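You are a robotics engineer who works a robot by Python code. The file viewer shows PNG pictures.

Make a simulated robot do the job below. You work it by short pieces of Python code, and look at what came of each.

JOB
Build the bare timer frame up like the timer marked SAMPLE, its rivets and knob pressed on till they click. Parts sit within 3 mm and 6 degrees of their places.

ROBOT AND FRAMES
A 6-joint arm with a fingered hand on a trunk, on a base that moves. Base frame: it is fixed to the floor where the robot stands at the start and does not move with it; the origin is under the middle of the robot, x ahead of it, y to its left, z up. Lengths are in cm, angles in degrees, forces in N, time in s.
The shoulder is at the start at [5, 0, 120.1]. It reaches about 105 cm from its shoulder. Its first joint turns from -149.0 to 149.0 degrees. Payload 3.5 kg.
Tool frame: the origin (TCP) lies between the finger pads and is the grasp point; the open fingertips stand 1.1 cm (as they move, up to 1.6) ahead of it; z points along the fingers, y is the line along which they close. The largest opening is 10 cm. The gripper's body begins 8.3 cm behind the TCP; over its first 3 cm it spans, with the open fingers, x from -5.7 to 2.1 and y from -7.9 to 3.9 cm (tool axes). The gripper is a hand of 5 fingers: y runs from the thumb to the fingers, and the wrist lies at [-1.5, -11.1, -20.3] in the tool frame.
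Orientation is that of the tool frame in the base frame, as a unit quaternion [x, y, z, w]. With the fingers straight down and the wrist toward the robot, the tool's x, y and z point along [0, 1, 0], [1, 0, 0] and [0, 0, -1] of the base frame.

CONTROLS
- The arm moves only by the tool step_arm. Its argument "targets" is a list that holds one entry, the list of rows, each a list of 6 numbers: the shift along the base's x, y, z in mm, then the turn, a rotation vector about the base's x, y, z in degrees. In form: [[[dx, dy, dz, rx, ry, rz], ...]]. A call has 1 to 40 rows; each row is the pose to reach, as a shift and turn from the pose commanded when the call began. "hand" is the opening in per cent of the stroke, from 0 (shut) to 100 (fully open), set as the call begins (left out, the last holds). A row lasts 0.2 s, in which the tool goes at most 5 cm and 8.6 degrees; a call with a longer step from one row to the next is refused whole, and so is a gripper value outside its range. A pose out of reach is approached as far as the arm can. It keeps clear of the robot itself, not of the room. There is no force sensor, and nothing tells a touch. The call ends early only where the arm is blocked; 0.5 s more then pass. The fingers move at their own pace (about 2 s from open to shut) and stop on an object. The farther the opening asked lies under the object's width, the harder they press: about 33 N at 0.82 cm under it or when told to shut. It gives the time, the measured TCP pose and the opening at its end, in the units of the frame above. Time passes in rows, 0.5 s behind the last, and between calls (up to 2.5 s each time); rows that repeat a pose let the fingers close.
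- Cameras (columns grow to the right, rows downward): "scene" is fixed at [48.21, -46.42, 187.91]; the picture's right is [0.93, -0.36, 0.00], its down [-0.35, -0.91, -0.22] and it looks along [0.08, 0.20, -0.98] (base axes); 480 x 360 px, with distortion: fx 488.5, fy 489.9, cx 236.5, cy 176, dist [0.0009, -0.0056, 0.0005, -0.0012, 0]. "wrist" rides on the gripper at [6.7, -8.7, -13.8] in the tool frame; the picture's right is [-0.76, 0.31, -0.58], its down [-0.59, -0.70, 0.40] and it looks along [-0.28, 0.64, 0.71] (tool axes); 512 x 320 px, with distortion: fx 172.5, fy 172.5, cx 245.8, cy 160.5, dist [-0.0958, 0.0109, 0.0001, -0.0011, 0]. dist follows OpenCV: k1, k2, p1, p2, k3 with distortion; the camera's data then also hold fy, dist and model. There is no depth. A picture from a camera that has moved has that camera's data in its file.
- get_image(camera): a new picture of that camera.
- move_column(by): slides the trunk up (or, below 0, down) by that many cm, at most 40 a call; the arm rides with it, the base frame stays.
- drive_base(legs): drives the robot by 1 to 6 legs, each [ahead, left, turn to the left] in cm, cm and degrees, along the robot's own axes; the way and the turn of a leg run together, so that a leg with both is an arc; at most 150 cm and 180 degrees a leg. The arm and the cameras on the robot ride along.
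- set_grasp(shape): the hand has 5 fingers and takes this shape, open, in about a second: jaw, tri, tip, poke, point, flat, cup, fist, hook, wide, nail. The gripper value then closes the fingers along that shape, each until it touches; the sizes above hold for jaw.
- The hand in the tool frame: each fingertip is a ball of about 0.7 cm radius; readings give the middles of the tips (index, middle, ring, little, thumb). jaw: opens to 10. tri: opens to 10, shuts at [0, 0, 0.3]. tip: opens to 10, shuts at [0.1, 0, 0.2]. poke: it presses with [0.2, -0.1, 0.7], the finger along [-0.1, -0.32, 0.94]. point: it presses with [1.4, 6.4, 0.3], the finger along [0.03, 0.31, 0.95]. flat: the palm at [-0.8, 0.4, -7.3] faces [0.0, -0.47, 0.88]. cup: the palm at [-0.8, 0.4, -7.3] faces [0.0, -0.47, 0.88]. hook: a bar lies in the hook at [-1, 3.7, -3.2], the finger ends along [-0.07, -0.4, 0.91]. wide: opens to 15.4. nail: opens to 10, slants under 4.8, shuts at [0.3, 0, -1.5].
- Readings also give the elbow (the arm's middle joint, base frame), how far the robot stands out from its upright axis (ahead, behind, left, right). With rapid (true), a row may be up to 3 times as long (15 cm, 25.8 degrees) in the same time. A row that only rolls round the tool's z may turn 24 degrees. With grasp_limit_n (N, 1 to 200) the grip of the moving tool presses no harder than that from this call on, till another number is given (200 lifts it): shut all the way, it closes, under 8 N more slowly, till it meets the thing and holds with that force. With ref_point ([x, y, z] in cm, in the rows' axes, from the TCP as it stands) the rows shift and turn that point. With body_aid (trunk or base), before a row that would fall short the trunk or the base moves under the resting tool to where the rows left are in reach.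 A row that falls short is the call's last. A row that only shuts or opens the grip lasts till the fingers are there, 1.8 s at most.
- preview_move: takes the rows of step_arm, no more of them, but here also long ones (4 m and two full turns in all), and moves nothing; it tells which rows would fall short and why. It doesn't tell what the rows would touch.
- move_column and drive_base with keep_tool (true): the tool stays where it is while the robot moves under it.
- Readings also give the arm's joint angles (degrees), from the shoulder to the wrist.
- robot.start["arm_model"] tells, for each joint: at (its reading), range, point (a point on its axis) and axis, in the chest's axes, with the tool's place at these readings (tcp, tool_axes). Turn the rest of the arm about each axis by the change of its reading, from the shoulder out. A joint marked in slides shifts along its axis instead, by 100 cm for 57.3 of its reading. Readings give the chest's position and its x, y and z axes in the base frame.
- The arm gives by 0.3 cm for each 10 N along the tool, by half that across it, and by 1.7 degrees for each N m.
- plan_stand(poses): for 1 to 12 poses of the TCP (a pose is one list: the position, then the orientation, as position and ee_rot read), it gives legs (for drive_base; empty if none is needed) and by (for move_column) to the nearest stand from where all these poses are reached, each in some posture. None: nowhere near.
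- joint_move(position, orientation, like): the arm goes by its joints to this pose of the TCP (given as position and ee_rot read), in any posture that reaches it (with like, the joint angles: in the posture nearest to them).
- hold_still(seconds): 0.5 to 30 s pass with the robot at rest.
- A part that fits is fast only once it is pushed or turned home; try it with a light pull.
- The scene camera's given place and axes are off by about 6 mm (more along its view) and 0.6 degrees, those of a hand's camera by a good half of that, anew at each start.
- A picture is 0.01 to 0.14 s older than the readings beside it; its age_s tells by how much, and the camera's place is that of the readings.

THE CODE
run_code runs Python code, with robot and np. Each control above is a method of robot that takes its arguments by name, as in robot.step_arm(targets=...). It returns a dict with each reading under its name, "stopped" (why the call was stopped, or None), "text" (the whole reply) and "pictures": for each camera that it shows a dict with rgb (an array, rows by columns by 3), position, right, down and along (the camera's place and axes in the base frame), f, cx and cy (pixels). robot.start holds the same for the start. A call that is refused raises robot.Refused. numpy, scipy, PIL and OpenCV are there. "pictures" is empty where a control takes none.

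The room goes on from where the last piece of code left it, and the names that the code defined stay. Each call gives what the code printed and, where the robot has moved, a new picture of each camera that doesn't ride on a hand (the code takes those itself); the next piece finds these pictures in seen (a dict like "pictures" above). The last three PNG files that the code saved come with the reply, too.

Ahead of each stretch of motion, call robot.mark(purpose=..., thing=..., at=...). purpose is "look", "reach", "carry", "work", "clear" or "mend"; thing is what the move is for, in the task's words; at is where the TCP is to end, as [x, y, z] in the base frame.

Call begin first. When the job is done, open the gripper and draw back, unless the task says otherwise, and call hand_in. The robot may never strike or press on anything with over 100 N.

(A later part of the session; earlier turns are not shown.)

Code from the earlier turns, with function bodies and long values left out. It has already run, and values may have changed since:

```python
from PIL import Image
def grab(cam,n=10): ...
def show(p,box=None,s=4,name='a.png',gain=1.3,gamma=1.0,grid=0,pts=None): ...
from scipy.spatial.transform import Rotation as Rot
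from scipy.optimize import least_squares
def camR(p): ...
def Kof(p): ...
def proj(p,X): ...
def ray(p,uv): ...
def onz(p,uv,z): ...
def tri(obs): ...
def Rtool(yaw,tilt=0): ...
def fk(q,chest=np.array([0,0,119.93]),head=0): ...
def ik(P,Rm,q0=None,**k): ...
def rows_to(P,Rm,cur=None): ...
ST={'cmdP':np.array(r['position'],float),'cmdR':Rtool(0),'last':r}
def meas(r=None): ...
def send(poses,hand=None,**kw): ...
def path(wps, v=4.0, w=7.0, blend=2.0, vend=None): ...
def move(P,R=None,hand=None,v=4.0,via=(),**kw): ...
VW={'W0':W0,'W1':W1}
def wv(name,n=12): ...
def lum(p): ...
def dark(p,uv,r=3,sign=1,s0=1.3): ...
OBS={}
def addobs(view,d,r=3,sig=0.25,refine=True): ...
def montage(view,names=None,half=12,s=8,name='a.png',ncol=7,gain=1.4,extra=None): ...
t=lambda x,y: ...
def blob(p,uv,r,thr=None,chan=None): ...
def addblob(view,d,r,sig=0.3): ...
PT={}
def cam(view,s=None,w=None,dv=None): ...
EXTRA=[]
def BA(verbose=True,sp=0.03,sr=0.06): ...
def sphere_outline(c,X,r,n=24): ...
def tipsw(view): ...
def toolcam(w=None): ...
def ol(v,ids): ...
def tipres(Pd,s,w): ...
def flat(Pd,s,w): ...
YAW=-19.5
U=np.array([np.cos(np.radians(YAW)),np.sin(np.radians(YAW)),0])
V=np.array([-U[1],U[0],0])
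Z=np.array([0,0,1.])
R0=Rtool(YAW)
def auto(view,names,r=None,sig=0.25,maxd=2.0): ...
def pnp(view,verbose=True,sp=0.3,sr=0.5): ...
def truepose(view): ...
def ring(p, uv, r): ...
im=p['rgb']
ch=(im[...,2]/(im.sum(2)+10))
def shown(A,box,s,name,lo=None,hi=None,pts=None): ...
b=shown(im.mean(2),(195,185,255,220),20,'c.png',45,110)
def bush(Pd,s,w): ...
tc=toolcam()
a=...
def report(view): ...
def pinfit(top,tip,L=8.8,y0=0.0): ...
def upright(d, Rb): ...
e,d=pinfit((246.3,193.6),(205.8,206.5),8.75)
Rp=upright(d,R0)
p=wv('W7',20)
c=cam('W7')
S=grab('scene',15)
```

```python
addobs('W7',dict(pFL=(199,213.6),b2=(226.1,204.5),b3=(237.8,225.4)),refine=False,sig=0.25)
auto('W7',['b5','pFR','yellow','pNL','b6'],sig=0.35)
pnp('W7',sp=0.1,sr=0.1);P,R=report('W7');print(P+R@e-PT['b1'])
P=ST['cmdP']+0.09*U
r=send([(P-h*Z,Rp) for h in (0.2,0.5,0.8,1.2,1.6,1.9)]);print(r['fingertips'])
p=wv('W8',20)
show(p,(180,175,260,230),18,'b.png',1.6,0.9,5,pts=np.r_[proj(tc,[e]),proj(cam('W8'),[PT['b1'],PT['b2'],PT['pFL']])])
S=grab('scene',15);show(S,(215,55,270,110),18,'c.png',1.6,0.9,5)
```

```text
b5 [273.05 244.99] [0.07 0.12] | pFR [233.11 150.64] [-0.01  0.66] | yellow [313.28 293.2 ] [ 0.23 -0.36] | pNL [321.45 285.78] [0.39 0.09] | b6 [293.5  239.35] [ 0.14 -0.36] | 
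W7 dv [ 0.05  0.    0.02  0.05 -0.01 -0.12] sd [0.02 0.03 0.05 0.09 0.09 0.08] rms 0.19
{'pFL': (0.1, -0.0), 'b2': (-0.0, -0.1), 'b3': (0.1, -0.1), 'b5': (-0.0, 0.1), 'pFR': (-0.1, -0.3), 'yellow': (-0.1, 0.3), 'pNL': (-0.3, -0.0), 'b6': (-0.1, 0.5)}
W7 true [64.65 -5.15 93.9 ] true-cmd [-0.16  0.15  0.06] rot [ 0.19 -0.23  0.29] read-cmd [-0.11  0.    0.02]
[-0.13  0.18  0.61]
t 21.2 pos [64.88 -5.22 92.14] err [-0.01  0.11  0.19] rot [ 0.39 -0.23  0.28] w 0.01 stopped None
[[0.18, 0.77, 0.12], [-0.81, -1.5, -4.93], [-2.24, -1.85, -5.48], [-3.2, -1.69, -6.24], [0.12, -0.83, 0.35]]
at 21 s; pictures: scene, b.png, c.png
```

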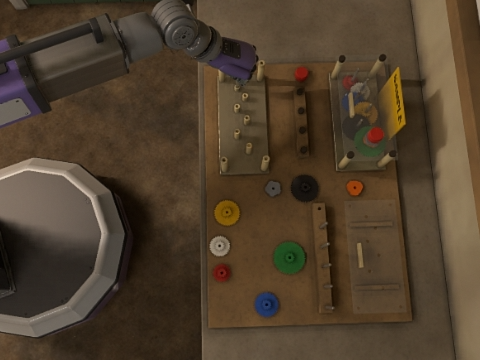

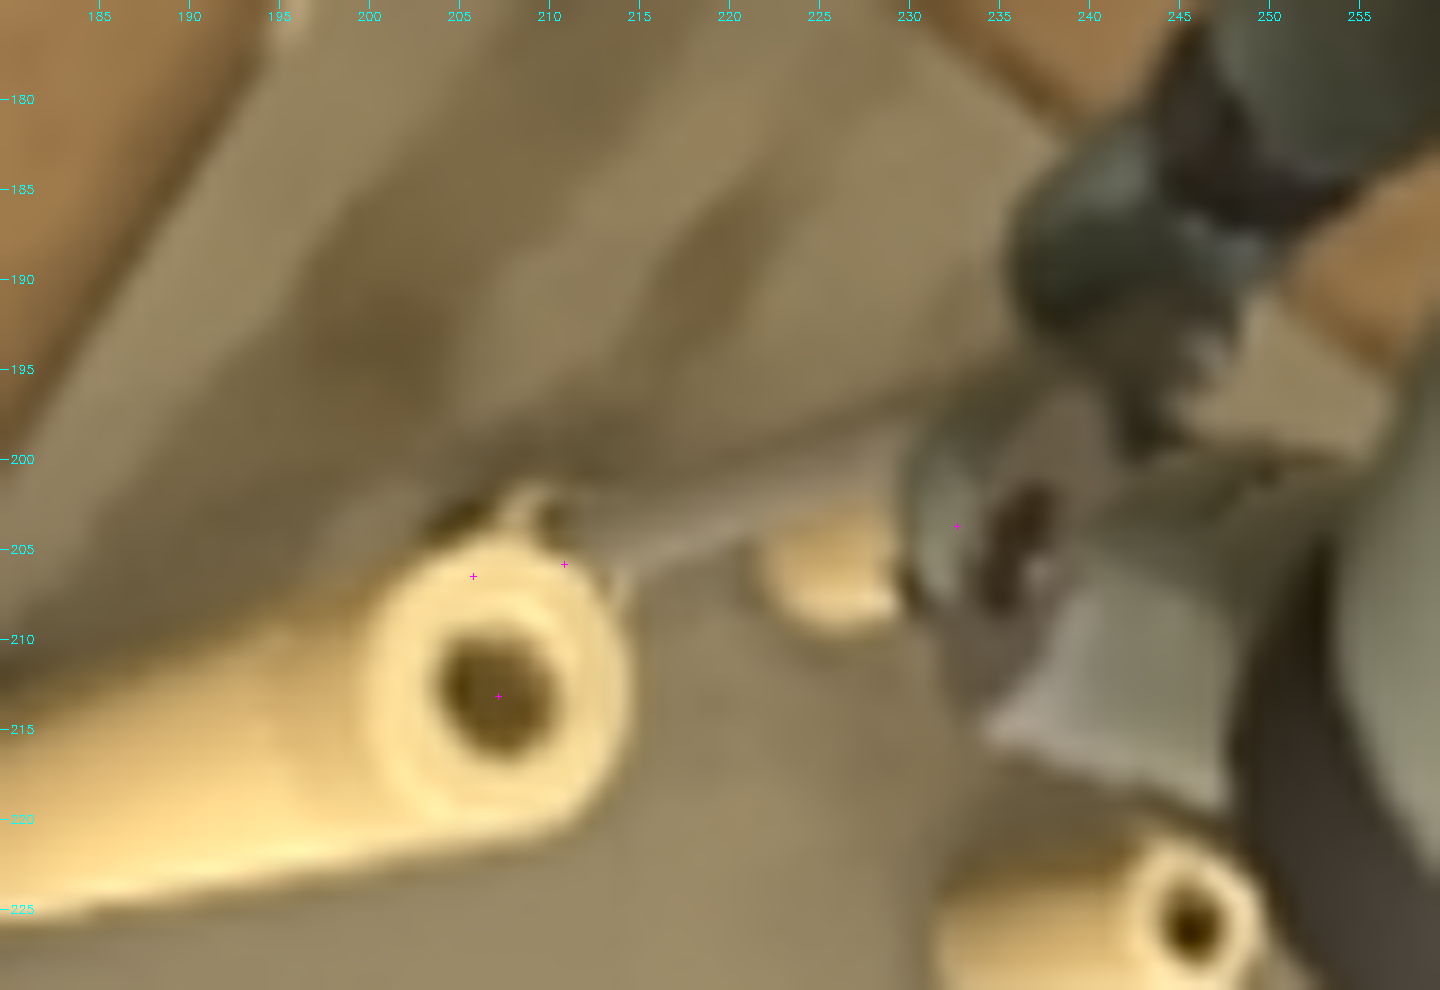

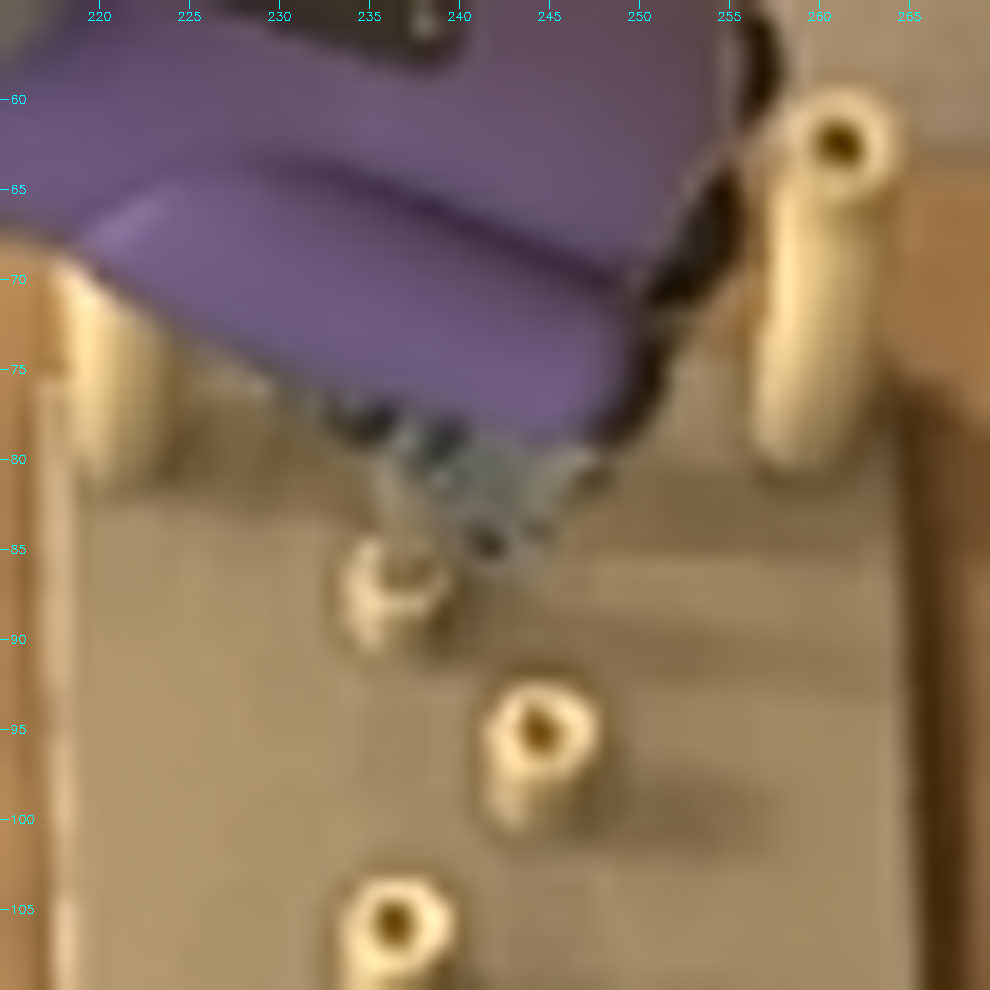

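```python
robot.mark(purpose='work',thing='first axle pin',at=list(ST['cmdP']-0.3*Z))
P=ST['cmdP']
r=send([(P-h*Z,Rp) for h in (0.15,0.3)]);print(r['fingertips'])
p=wv('W9',20)
a=show(p,(190,180,260,230),14,'b.png',1.6,0.9,5,pts=np.r_[proj(tc,[e])])
robot.mark(purpose='clear',thing='first axle pin',at=list(P+3*Z))
r=send([(P-0.1*Z,Rp),(P,Rp),(P,Rp)],hand=22);print(r['fingertips'])
p=wv('W10',20)
b=show(p,(190,180,260,230),14,'b.png',1.6,0.9,5,pts=np.r_[proj(tc,[e])])
Image.fromarray(np.vstack([a,b])).save('b.png')
```

```text
t 22.0 pos [64.79 -5.39 91.68] err [-0.1  -0.06  0.03] rot [ 0.39 -0.23  0.28] w 0.01 stopped None
[[0.18, 0.49, 0.0], [-0.81, -1.5, -4.93], [-2.24, -1.85, -5.48], [-3.2, -1.69, -6.24], [0.18, -0.63, 0.17]]
t 23.2 pos [64.9  -5.24 91.94] err [ 0.01  0.09 -0.01] rot [ 0.39 -0.23  0.28] w 1.59 stopped None
[[0.11, 1.64, 0.41], [-0.76, -1.38, -4.09], [-2.28, -1.86, -4.77], [-3.14, -1.8, -5.75], [0.14, -1.65, 0.3]]
at 23 s; pictures: scene, b.png
```

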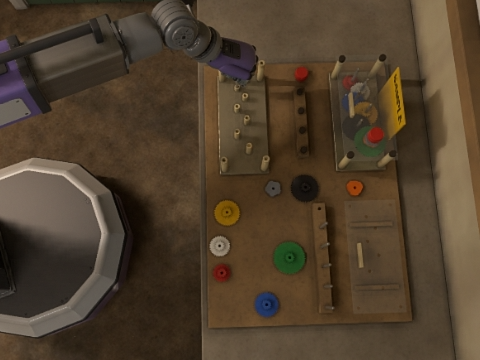

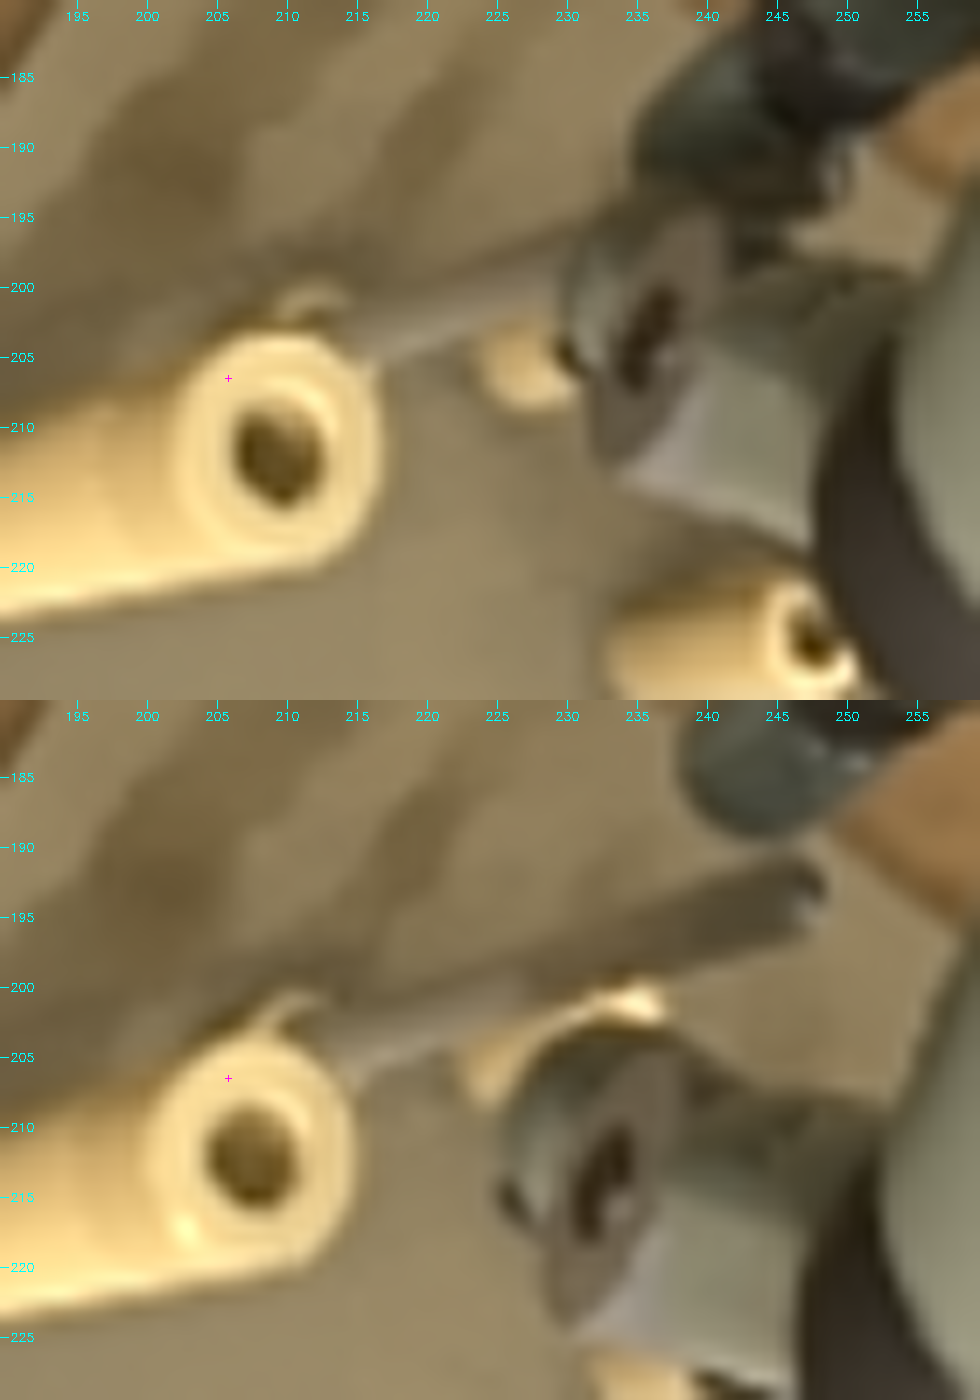

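```python
def Rlean(lean,yaw=None,pitch=0):
    # lean>0: the hand leans to the right (-v) about the pinch line
    yaw=YAW if yaw is None else yaw
    u=np.array([np.cos(np.radians(yaw)),np.sin(np.radians(yaw)),0]);v=np.array([-u[1],u[0],0])
    return Rot.from_rotvec(v*np.radians(pitch)).as_matrix()@Rot.from_rotvec(u*np.radians(lean)).as_matrix()@Rtool(yaw)
RG=Rlean(14);print('up along tool -z:',(-RG[:,2])@V)
def check(poses):
    for P,R in poses:
        q,e=ik(np.array(P),R,q0=[30,90,0,6,0,-60,0],chest=np.array([-9.75,-6.98,119.97]));print(np.array(P),q,round(e,3))
check([((55,-22,95),RG),((51.5,-31,93),RG),((47.1,-42.2,85.2),RG),((64.8,-5.3,87),RG)])
PINCH=np.array([0.11,0.0,0.35])
g=np.array([PT['red'][0],PT['red'][1],84.08+0.7])-RG@PINCH
robot.mark(purpose='reach',thing='red gear',at=list(g))
P=ST['cmdP']
move(g+0.6*Z,RG,via=[(P+3.6*Z,Rp),(np.array([61,-12,96]),Rlean(8)),(np.array([53,-28,95]),RG),(g+5*Z,RG)],hand=33)
p=wv('W11',15);c=cam('W11')
show(p,None,3,'a.png',1.3,0.9,0,pts=proj(c,list(PT.values())))
show(p,(195,160,275,235),16,'b.png',1.4,0.9,5,pts=np.r_[proj(c,[PT['red']]),ol('W11',[0,4])])
S=grab('scene',20);VW['S1']=S;show(S,(215,50,270,105),18,'c.png',1.6,0.9,5,pts=proj(cam('S0'),[PT['b1']*[1,1,0]+[0,0,92.96]]))
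print(ST['last']['fingertips'])
```

```text
up along tool -z: -0.24192189559966773
[ 55 -22  95] [ 20.27  83.56   0.     1.45  16.01 -46.97  -3.14] 0.0
[ 51.5 -31.   93. ] [ 31.18  81.43   0.     2.03  24.48 -48.74 -17.84] 0.0
[ 47.1 -42.2  85.2] [ 43.79  74.08   0.     4.85  34.53 -48.44 -36.99] 0.0
[64.8 -5.3 87. ] [  0.69  76.51   0.     6.03  -1.02 -37.3   24.12] 0.0
t 27.2 pos [ 46.95 -42.35  85.75] err [-0.1   0.04  0.06] rot [ 0.06 -0.17  0.13] w 2.83 stopped None
[[-0.03, 2.37, 0.41], [-0.8, -1.08, -3.17], [-2.44, -1.55, -3.95], [-3.33, -1.56, -4.87], [-0.06, -2.48, 0.31]]
at 27 s; pictures: scene, a.png, b.png, c.png
```

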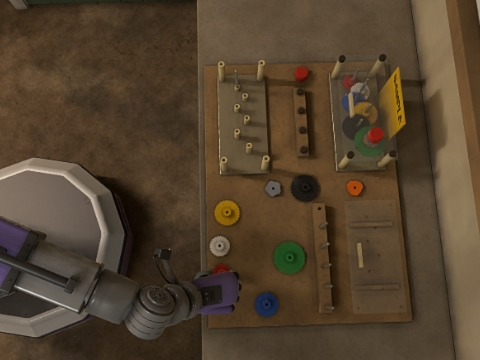

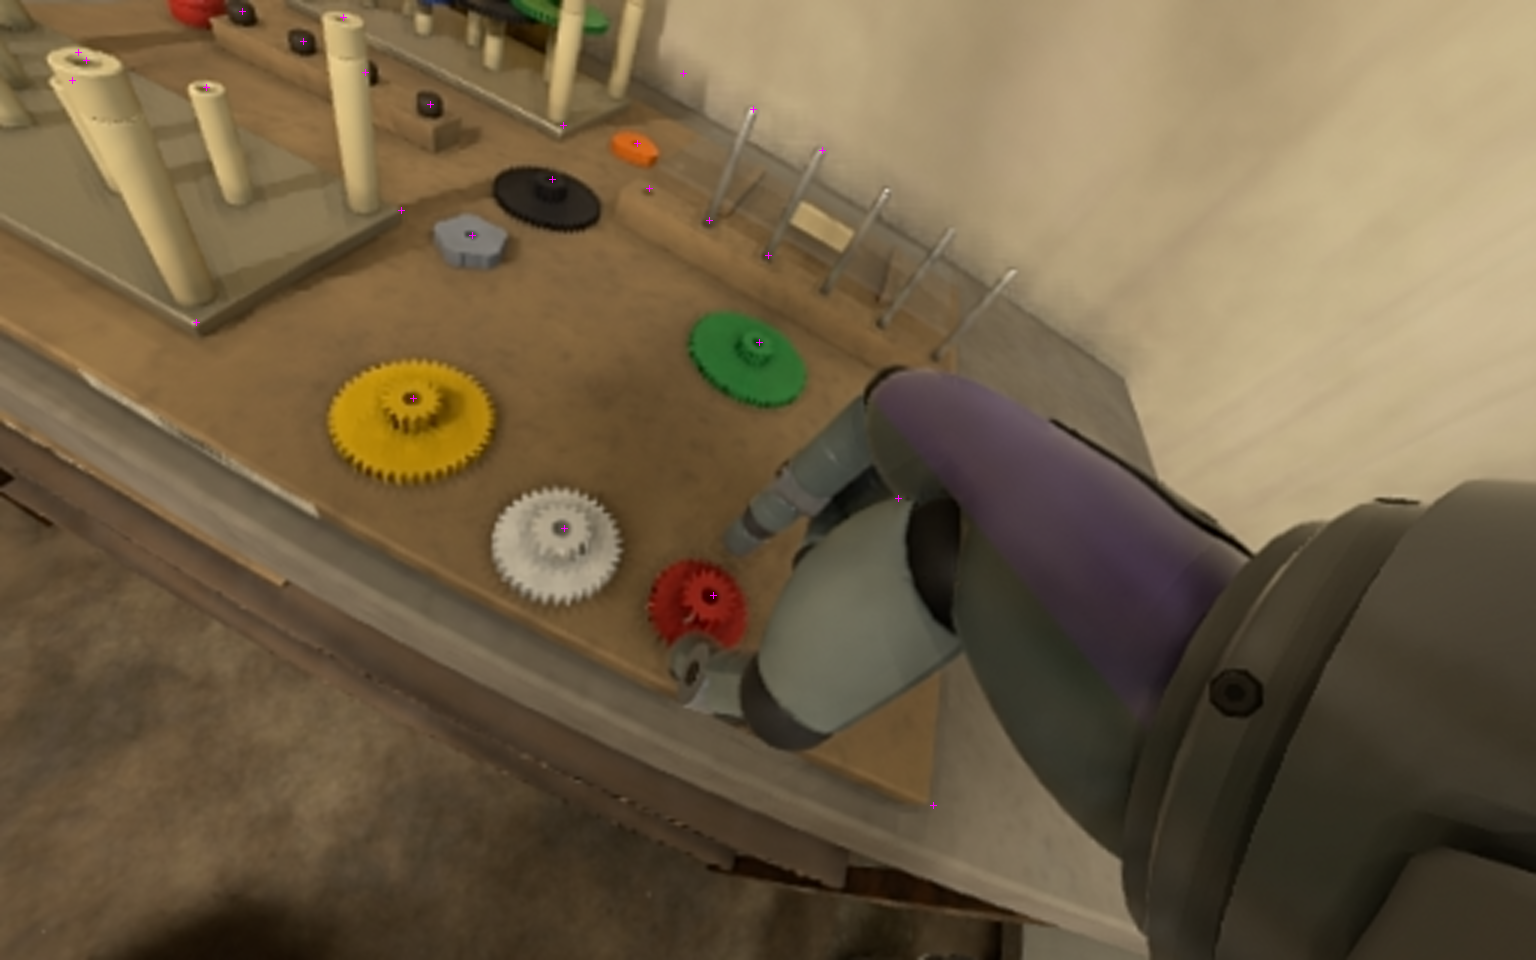

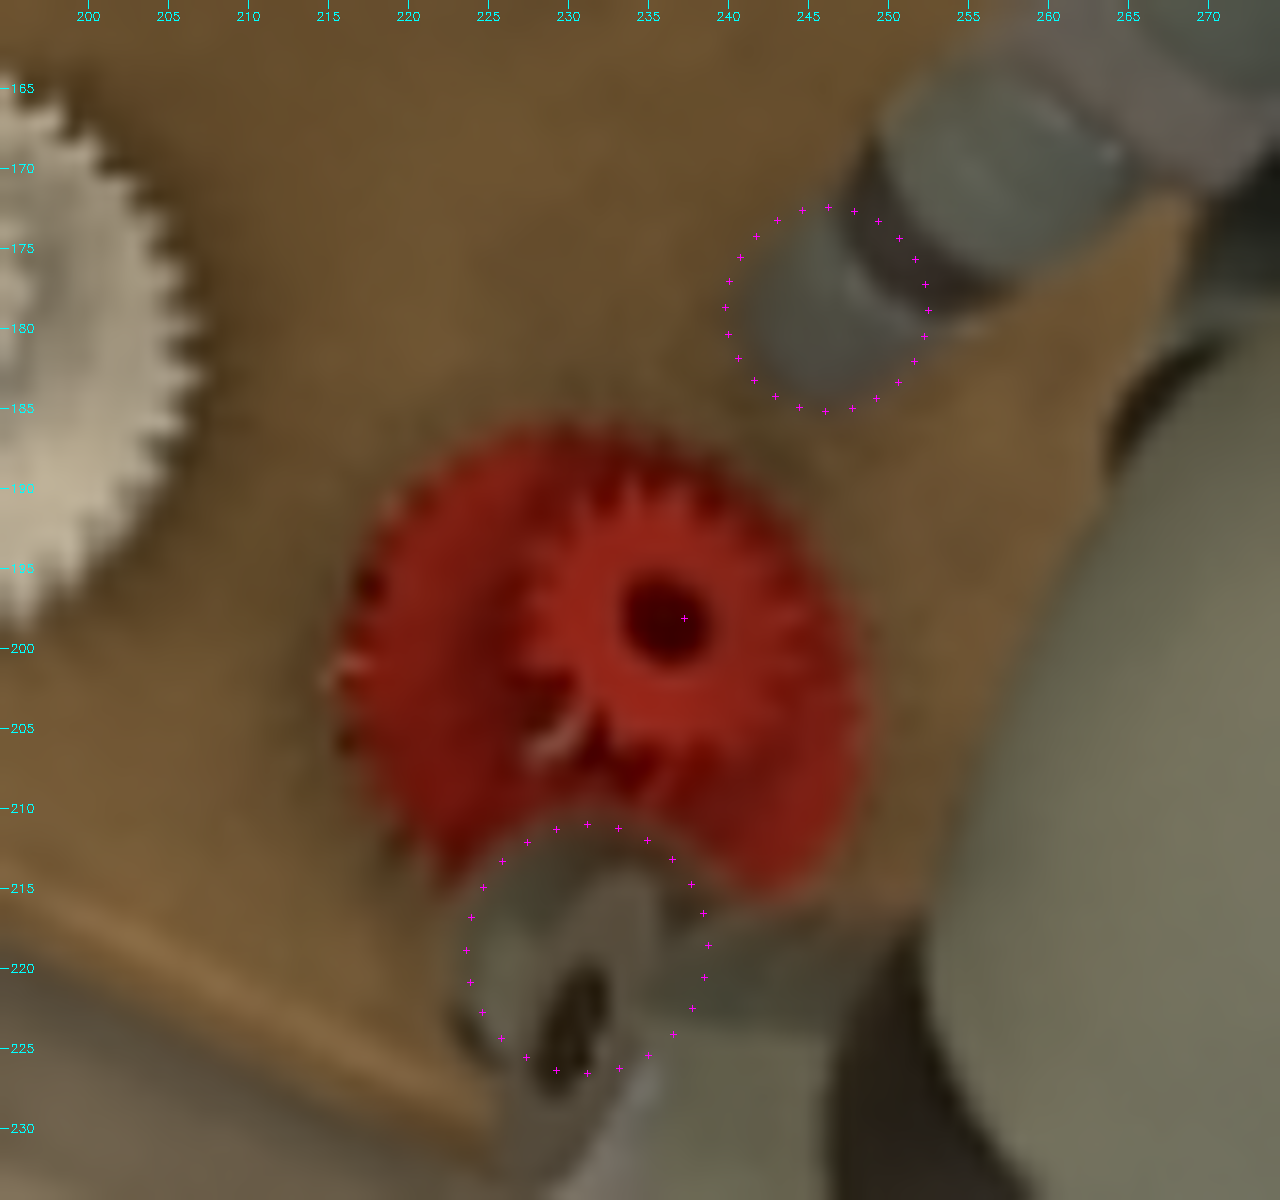

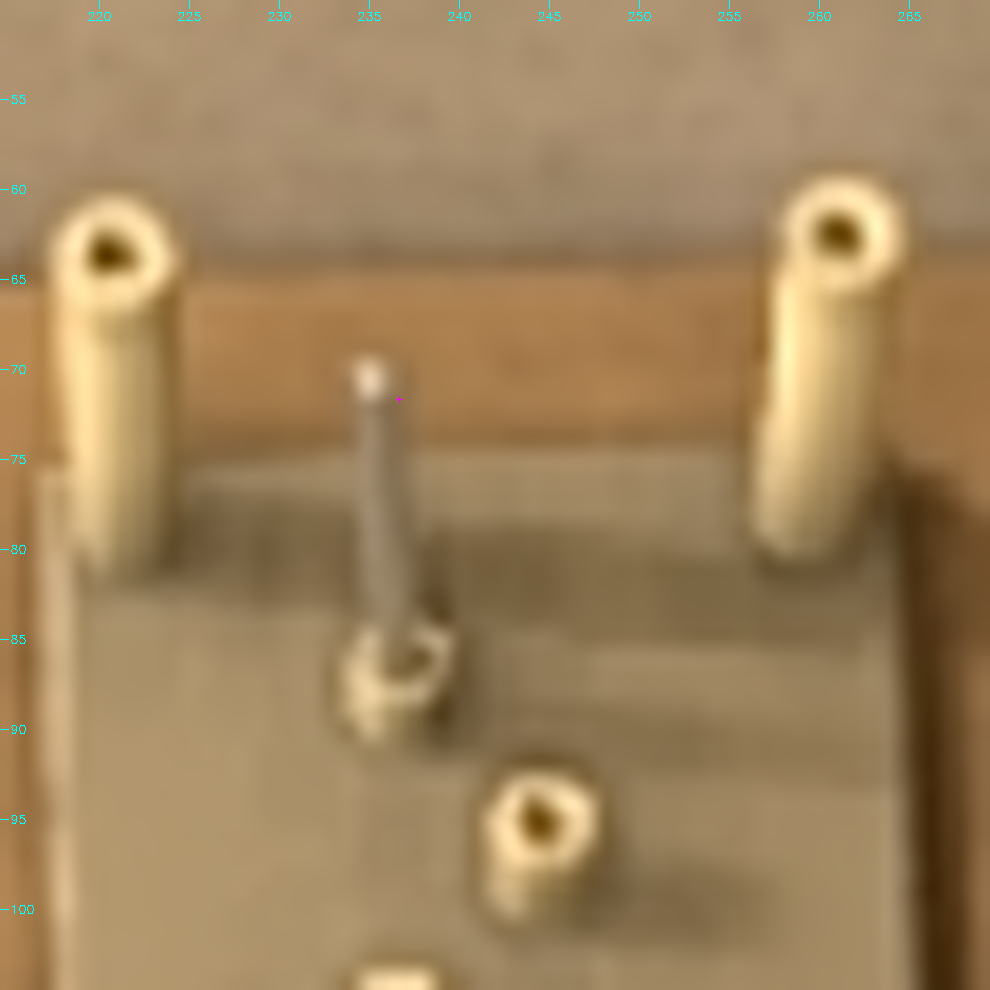

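```python
auto('W11',['yellow','white','red','green','gray','black'],sig=0.3)
addobs('W11',dict(pNL=t(85,63),pNR=t(343,18),b6=t(207,88),r1=t(242,12),r2=t(302,41),r4=t(429,104),p2t=t(821,151),p2b=t(709,221),p3b=t(769,255),orange=t(635,143)),refine=False,sig=0.5)
montage('W11',half=16,s=6,name='a.png')
addobs('W10',dict(pFL=(207.5,212.1)),refine=False,sig=0.25)
auto('W10',['b5','pFR','yellow','pNL','b6','b3'],sig=0.35)
BA(sp=0.09,sr=0.1,verbose=True);tc=toolcam()
print(tri([(cam('S0'),(235.0,70.6)),(cam('W10'),(246.2,193.6))]))
show(VW['W11'],(100,110,215,210),12,'b.png',1.3,0.9,10)
```

```text
yellow [137.38 132.32] [-0.73  0.07] | white [187.72 175.6 ] [-1.13  0.05] | red [237.27 198.13] [-0.95  0.16] | green [252.6  113.82] [-0.58 -0.08] | gray [157.13  78.02] [-0.74 -0.29] | black [183.65  59.24] [-0.73 -0.01] | 
b5 [283.06 246.3 ] [ 0.09 -0.25] | pFR [242.17 145.26] [0.37 0.31] | yellow [322.53 295.94] [-0.03 -0.43] | pNL [334.63 289.09] [ 0.02 -0.54] | b6 [303.74 240.12] [ 0.06 -0.58] | b3 [246.22 225.26] [ 3.9  -1.13] | 
cost 356.21092627318546 dof 252
scene [0.27 0.17 0.38 0.64 0.25 0.33] [0.28 0.26 0.2  0.14 0.16 0.1 ]
wrist [ 0.24 -0.11  0.08 -0.03 -0.01  0.08] [0.05 0.06 0.11 0.11 0.11 0.1 ]
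S0 None rms 0.15 [('p2t', array([0.2, 0.8]))]
W0 [ 0.11 -0.05 -0.03 -0.01  0.01  0.04] rms 0.31 []
W10 [-0.03  0.01  0.02  0.01  0.01 -0.03] rms 0.14 []
W11 [ 0.01 -0.04  0.05 -0.03  0.01  0.06] rms 4.52 [('p2t', array([-22.8, -11.5]))]
W2 [-0.03  0.06  0.05  0.03  0.04  0.06] rms 0.24 [('p2t', array([0.2, 1.1]))]
W3 [-0.05  0.1   0.01  0.01  0.01  0.06] rms 0.18 []
W4 [ 0.07 -0.1  -0.1  -0.03 -0.01 -0.03] rms 0.25 []
W6 [-0.04 -0.02 -0.04 -0.02 -0.07 -0.09] rms 0.17 []
W7 [ 0.04  0.01  0.01  0.03 -0.02 -0.09] rms 0.13 []
yellow [ 52.59 -30.73  84.75] [0.07 0.08 0.11]
white [ 48.65 -36.79  84.75] [0.07 0.09 0.11]
red [ 47.09 -42.14  84.74] [0.08 0.09 0.11]
green [ 61.41 -44.31  84.74] [0.08 0.09 0.11]
blue [ 53.39 -51.35  84.74] [0.09 0.11 0.11]
gray [ 63.82 -29.41  84.11] [0.07 0.08 0.12]
black [ 70.29 -31.78  84.75] [0.08 0.08 0.11]
orange [ 80.36 -35.61  84.15] [0.1  0.09 0.14]
pFL [62.46 -1.85 91.99] [0.07 0.08 0.11]
pFR [70.56 -4.73 92.  ] [0.08 0.09 0.11]
pNL [ 55.48 -21.73  91.99] [0.06 0.08 0.11]
pNR [ 63.59 -24.53  92.  ] [0.06 0.08 0.11]
b1 [64.8  -5.22 85.47] [0.08 0.09 0.12]
b2 [65.6  -8.09 86.12] [0.07 0.08 0.11]
b3 [ 62.91 -10.02  86.77] [0.07 0.08 0.11]
b4 [ 63.85 -13.49  87.42] [0.08 0.08 0.11]
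b5 [ 60.7  -15.77  88.07] [0.07 0.08 0.11]
b6 [ 61.83 -19.84  88.73] [0.07 0.08 0.11]
r1 [ 77.57 -11.37  85.37] [0.09 0.09 0.12]
r2 [ 76.01 -15.63  85.4 ] [0.09 0.09 0.12]
r3 [ 74.53 -19.88  85.38] [0.08 0.09 0.13]
r4 [ 73.03 -24.11  85.39] [0.08 0.08 0.12]
sNL [ 79.66 -30.12  92.89] [0.09 0.09 0.12]
sNR [ 87.76 -32.95  92.86] [0.11 0.1  0.12]
sFL [ 86.63 -10.31  92.85] [0.11 0.1  0.12]
sFR [ 94.73 -13.16  92.87] [0.12 0.11 0.12]
p1t [ 71.02 -37.2   92.17] [0.08 0.09 0.14]
p1b [ 71.05 -37.15  85.79] [0.09 0.1  0.17]
p2t [ 69.74 -41.12  92.03] [0.08 0.12 0.17]
p3t [ 68.38 -44.78  92.26] [0.11 0.11 0.17]
p2b [ 69.71 -40.9   85.82] [0.09 0.1  0.14]
p3b [ 68.3  -44.7   85.88] [0.11 0.1  0.15]
tc1 [ 40.62 -51.46  83.35] [0.11 0.14 0.23]
fc1 [ 54.28 -22.32  84.06] [0.09 0.1  0.16]
fc2 [ 64.24 -25.89  84.04] [0.08 0.09 0.24]
sc1 [ 78.08 -30.78  84.5 ] [0.16 0.1  0.27]
sp1 [ 88.85 -13.76  92.96] [0.12 0.1  0.13]
sp2 [ 89.64 -16.54  92.95] [0.12 0.1  0.13]
sp4 [ 87.97 -21.92  92.95] [0.17 0.11 0.16]
sp5 [ 84.73 -24.24  93.03] [0.17 0.1  0.17]
knobS [ 86.13 -28.15  93.86] [0.16 0.1  0.17]
knob [79.84 -7.1  84.95] [0.14 0.12 0.2 ]
(array([64.59, -4.92, 93.13]), [array([ 0.2, -0.1]), array([-0. ,  0.5])])
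at 27 s; pictures: a.png, b.png
```

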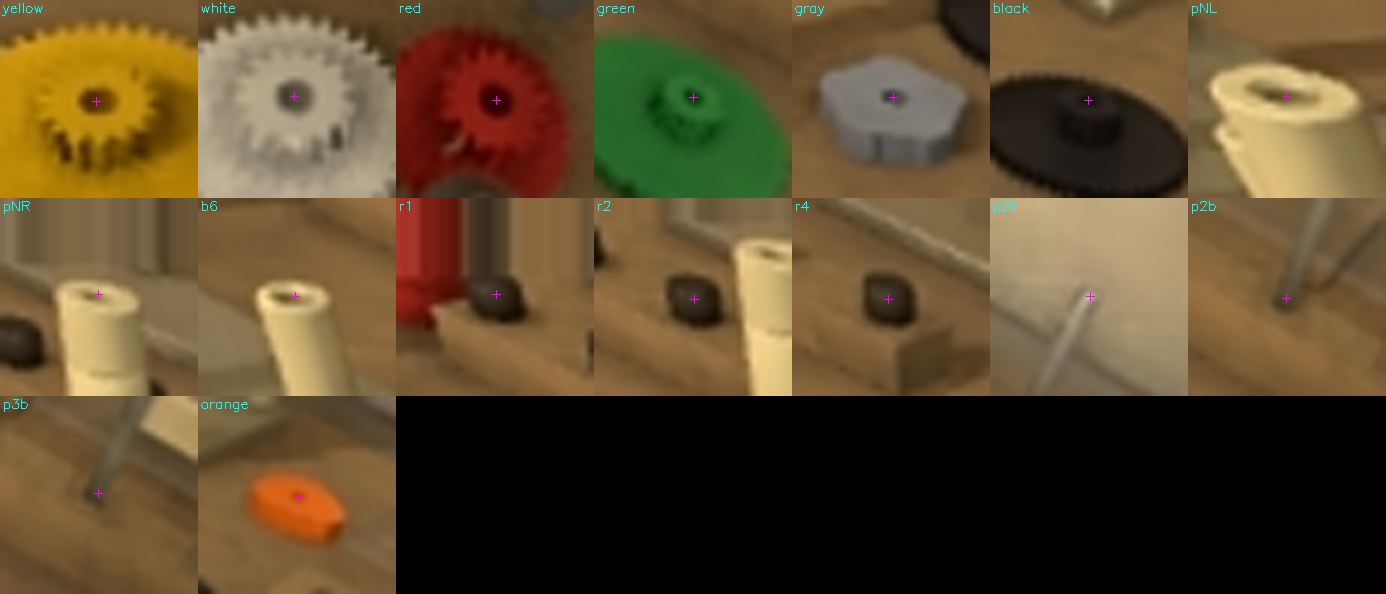

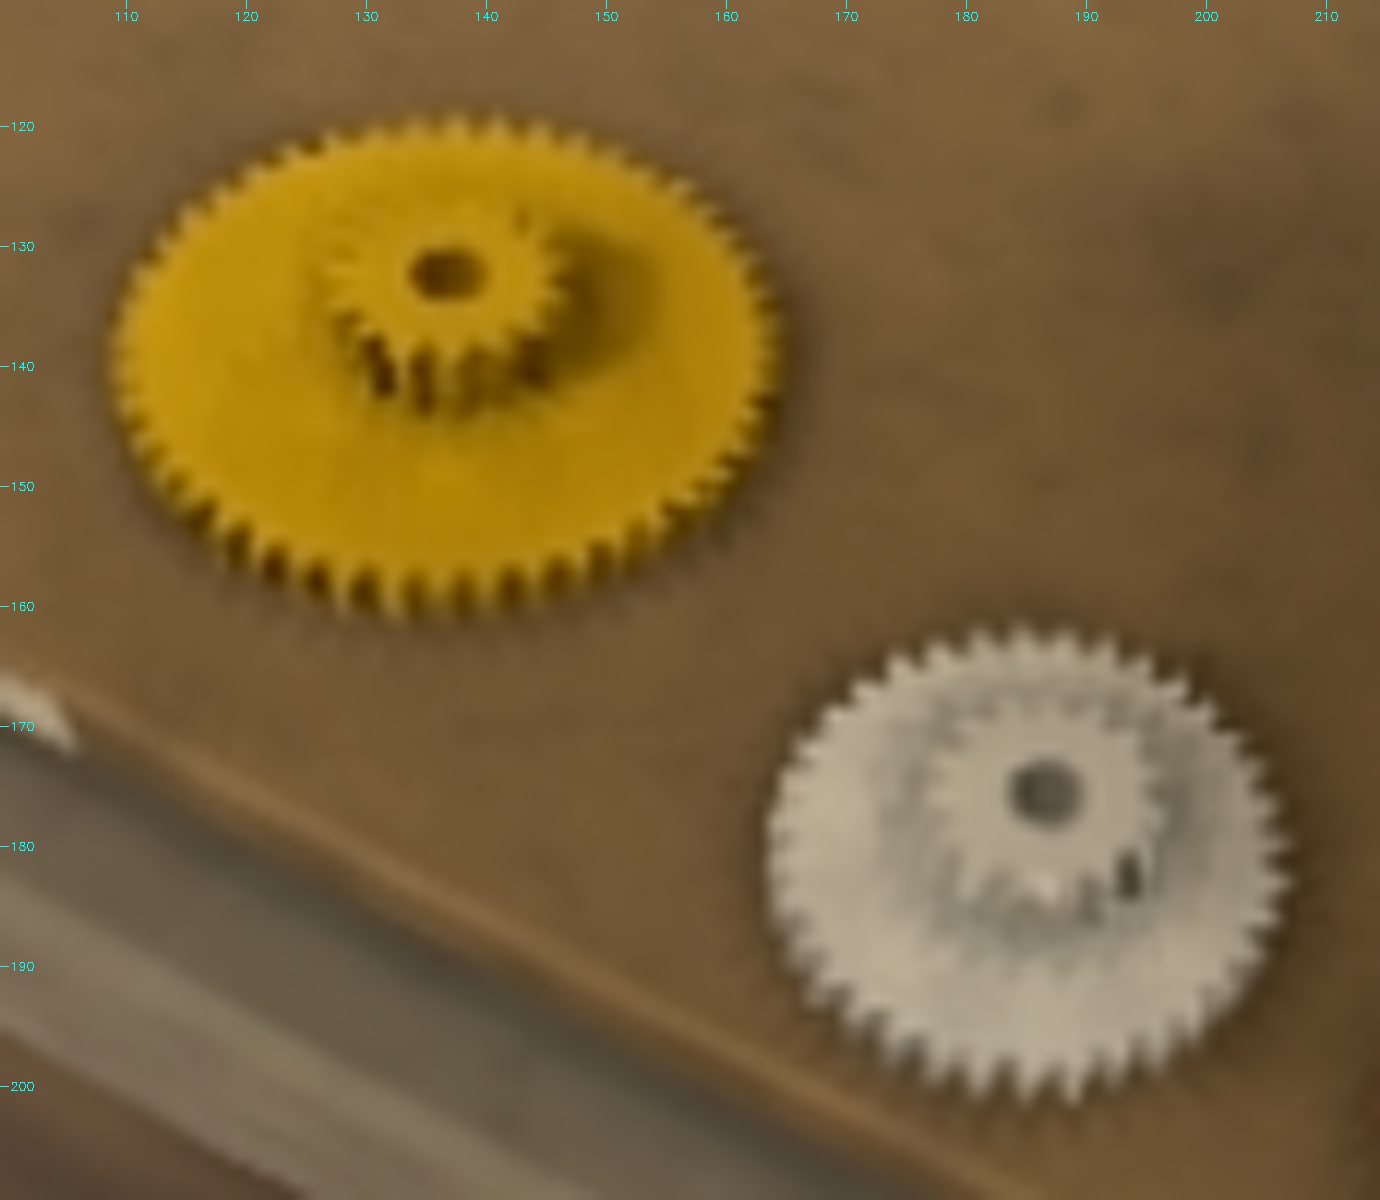

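```python
OBS[('W11','p3t')]=OBS.pop(('W11','p2t'));addobs('W11',dict(p2t=t(753,109)),refine=False,sig=0.5)
BA(sp=0.09,sr=0.1,verbose=False);tc=toolcam()
def circ(C,r,n=60,nrm=None):
    a=np.linspace(0,2*np.pi,n,endpoint=False)
    if nrm is None: e1,e2=np.array([1.,0,0]),np.array([0,1.,0])
    else:
        e1=np.cross(nrm,[0.3,1,0.1]);e1/=np.linalg.norm(e1);e2=np.cross(nrm,e1)
    return np.array(C)+r*(np.outer(np.cos(a),e1)+np.outer(np.sin(a),e2))
c=cam('W11')
def fitcirc(c,C,uv):
    def f(a): X=onz(c,uv,C[2]-a[0]);return np.linalg.norm(X[:,:2]-C[:2],axis=1)-a[1]
    r=least_squares(f,[.7,2.5]);return r.x,r.fun
print(fitcirc(c,PT['yellow'],[(108.4,138.5),(164.6,137.5),(138,119),(156,124.3),(118,125.3),(132.7,157.4),(158.7,149.8),(114,150)]))
print(fitcirc(c,PT['white'],[(163,180),(207.3,180.6),(184.7,161.6),(198.5,166.3),(174,164.3),(185.2,200.2),(201.5,193.3),(167.5,191.5)]))
pts=np.r_[proj(c,circ(PT['yellow']-0.8*Z,2.8)),proj(c,circ(PT['yellow']-1.25*Z,2.8)),proj(c,circ(PT['yellow'],.97,30)),proj(c,circ(PT['yellow'],.3,12)),proj(c,circ(PT['white']-0.8*Z,2.2)),proj(c,circ(PT['white'],.97,30))]
show(VW['W11'],(100,110,215,210),12,'b.png',1.3,0.9,10,pts=pts)
P,R=report('W11');print(R.T@(PT['red']-P))
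```

```text
cost 85.80218355782777 dof 254
scene [0.2  0.08 0.4  0.6  0.28 0.33] [0.28 0.26 0.2  0.14 0.16 0.1 ]
wrist [ 0.25 -0.11  0.09 -0.03 -0.02  0.09] [0.05 0.06 0.11 0.11 0.1  0.1 ]
(array([0.79, 2.74]), array([ 0.04,  0.09,  0.01,  0.04, -0.11, -0.07,  0.03, -0.03]))
(array([0.92, 2.23]), array([ 0.01,  0.05,  0.02, -0.02, -0.02,  0.03, -0.02, -0.03]))
W11 true [ 47.02 -42.31  85.71] true-cmd [-0.03  0.07  0.02] rot [-0.04 -0.15  0.21] read-cmd [-0.1   0.04  0.06]
[-0.06  0.01  1.  ]
at 27 s; pictures: b.png
```

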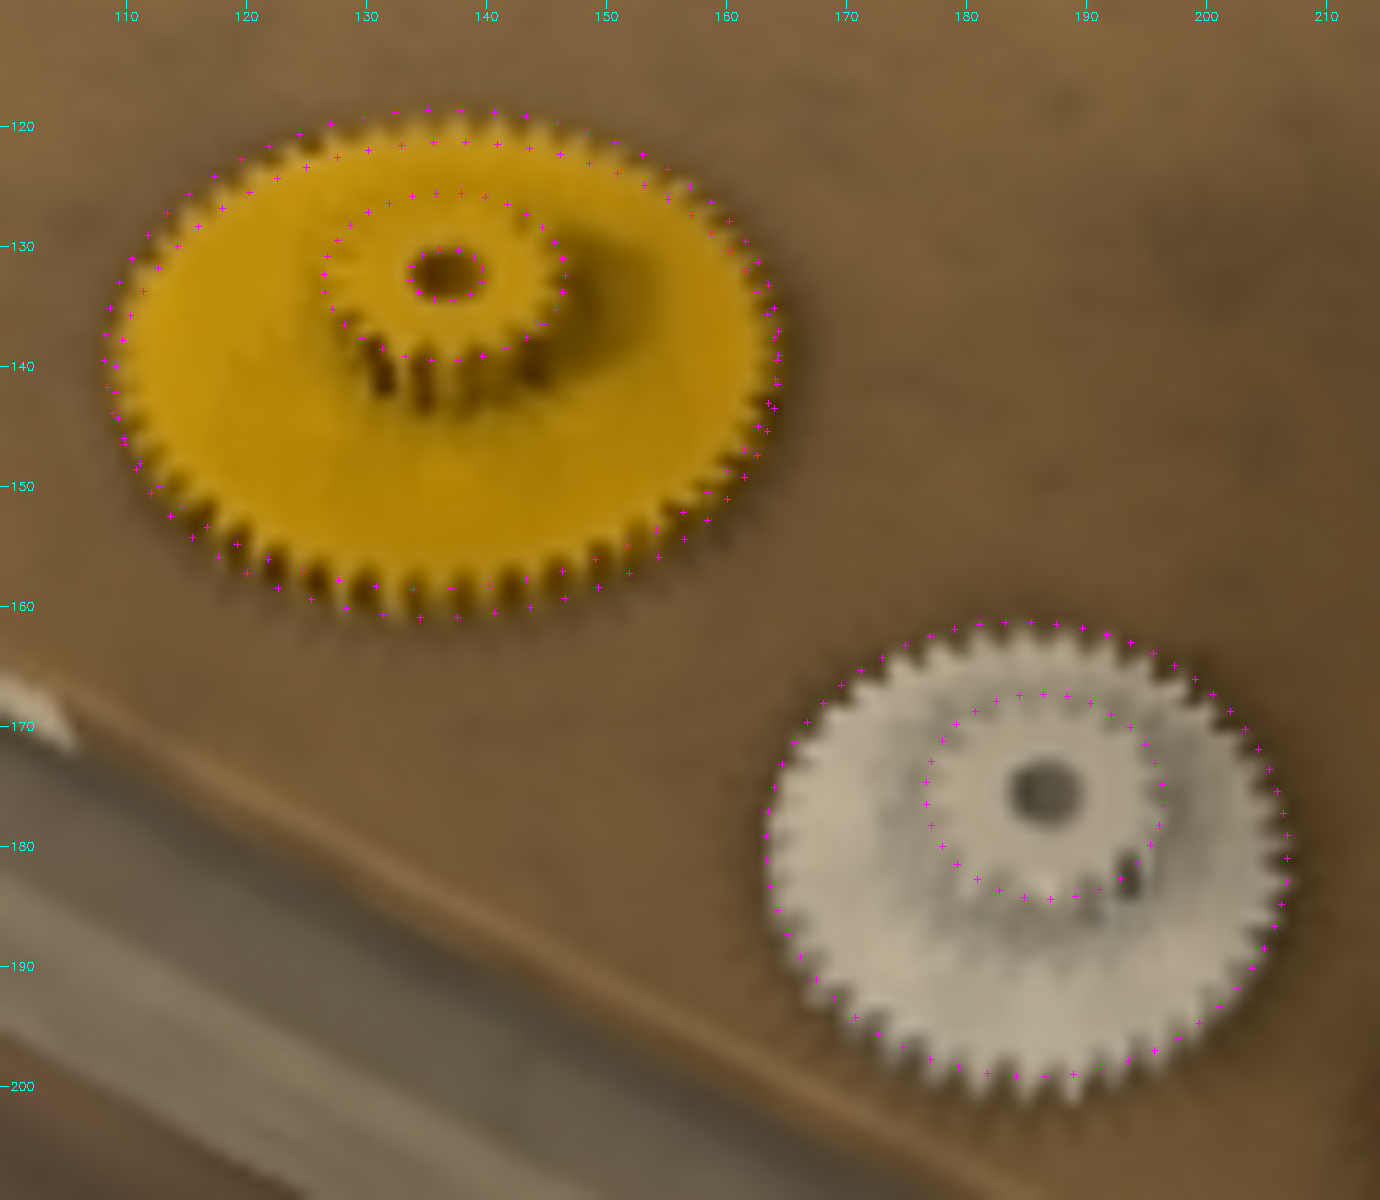

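```python
def toward(view,Xw,Xt):
    # commanded position that brings tool point Xt onto world point Xw, from the pose solved for the view
    P,R=truepose(view);return VW[view]['cmd'][0]+(Xw-(P+R@Xt))
g=toward('W11',PT['red']-0.1*Z,np.array([0.04,0,0.35]))
move(g,RG,v=1)
r=send([(g,RG)],hand=0,grasp_limit_n=7);print(r['fingertips'])
p=wv('W12',15)
a=show(p,(205,165,270,225),16,'b.png',1.5,0.9,5,pts=np.r_[ol('W12',[0,4])])
```

```text
t 27.9 pos [ 47.15 -42.23  85.03] err [0.07 0.1  0.09] rot [ 0.06 -0.17  0.13] w 2.83 stopped None
t 29.5 pos [ 47.12 -42.23  85.23] err [0.04 0.1  0.29] rot [ 0.06 -0.17  0.13] w 1.59 stopped None
[[0.15, 1.34, 0.26], [-0.82, -1.3, -3.65], [-2.23, -1.72, -4.31], [-3.16, -1.67, -5.21], [-0.03, -1.1, 0.18]]
at 29 s; pictures: scene, b.png
```

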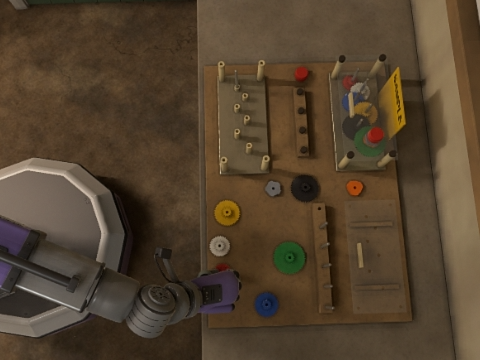

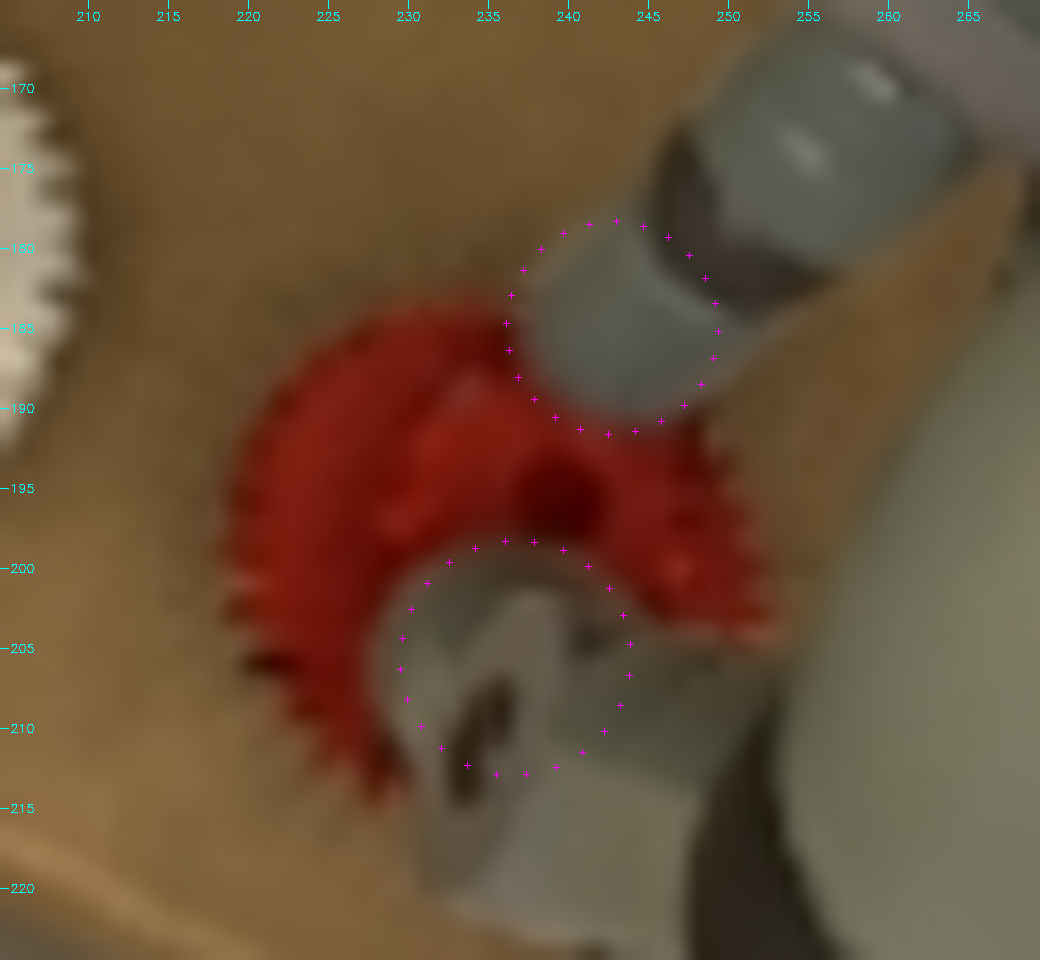

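```python
auto('W12',['yellow','white','green','gray','black'],sig=0.3,maxd=3)
pnp('W12',sp=0.1,sr=0.1);P,R=report('W12')
T=P+VW['W12']['tips']@R.T;print(T[[0,4]],(T[[0,4]]-PT['red'])@np.array([U,V,Z]).T)
c=cam('W12');C=PT['red']
pts=np.r_[proj(c,circ(C-0.85*Z,1.92)),proj(c,circ(C,.97,30)),proj(c,circ(C,.3,12))]
show(VW['W12'],(205,165,270,225),16,'b.png',1.8,0.9,5,pts=pts)
print(ST['last']['text'])
```

```text
yellow [137.48 129.52] [-0.31 -0.28] | white [189.39 174.25] [-0.32 -0.52] | green [255.28 111.55] [-0.56 -0.38] | gray [157.79  74.47] [-0.62 -0.08] | black [184.8   56.04] [-0.48  0.21] | 
W12 dv [-0.06 -0.05  0.02  0.02 -0.04 -0.07] sd [0.04 0.02 0.05 0.09 0.09 0.08] rms 0.13
{'yellow': (-0.0, 0.0), 'white': (-0.1, 0.1), 'green': (0.1, 0.1), 'gray': (0.2, 0.0), 'black': (0.1, -0.2)}
W12 true [ 47.14 -42.15  85.01] true-cmd [0.07 0.18 0.07] rot [-0.05 -0.17  0.14] read-cmd [0.04 0.1  0.29]
[[ 48.48 -42.4   84.8 ]
 [ 46.11 -41.77  84.83]] [[ 1.39  0.22  0.07]
 [-1.05  0.02  0.1 ]]
time_s: 29.5
position: [47.12, -42.23, 85.23]
ee_rot: [0.81, 0.574, 0.101, -0.07]
grip_width: 1.59
shape: tip
fingertips: [[0.15, 1.34, 0.26], [-0.82, -1.3, -3.65], [-2.23, -1.72, -4.31], [-3.16, -1.67, -5.21], [-0.03, -1.1, 0.18]]
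joint angles: [43.8, 73.9, 0.0, 4.8, 34.9, -48.2, -37.4]
elbow: [27.55, -37.78, 107.12]
joints allow a turn about the tool's z of: [170.0, -120.0]
trunk travel left (down, up): [-69.6, 1.4]
robot x, y, heading: [-9.72, -6.78, -0.1]
stands out: [60.4, 33.9, 32.0, 43.6]
chest position: [-9.76, -6.95, 119.96]
chest axes: [[1.0, 0.0, -0.0002], [0.0, 1.0, 0.0002], [0.0002, -0.0002, 1.0]]
at 29 s; pictures: b.png
```

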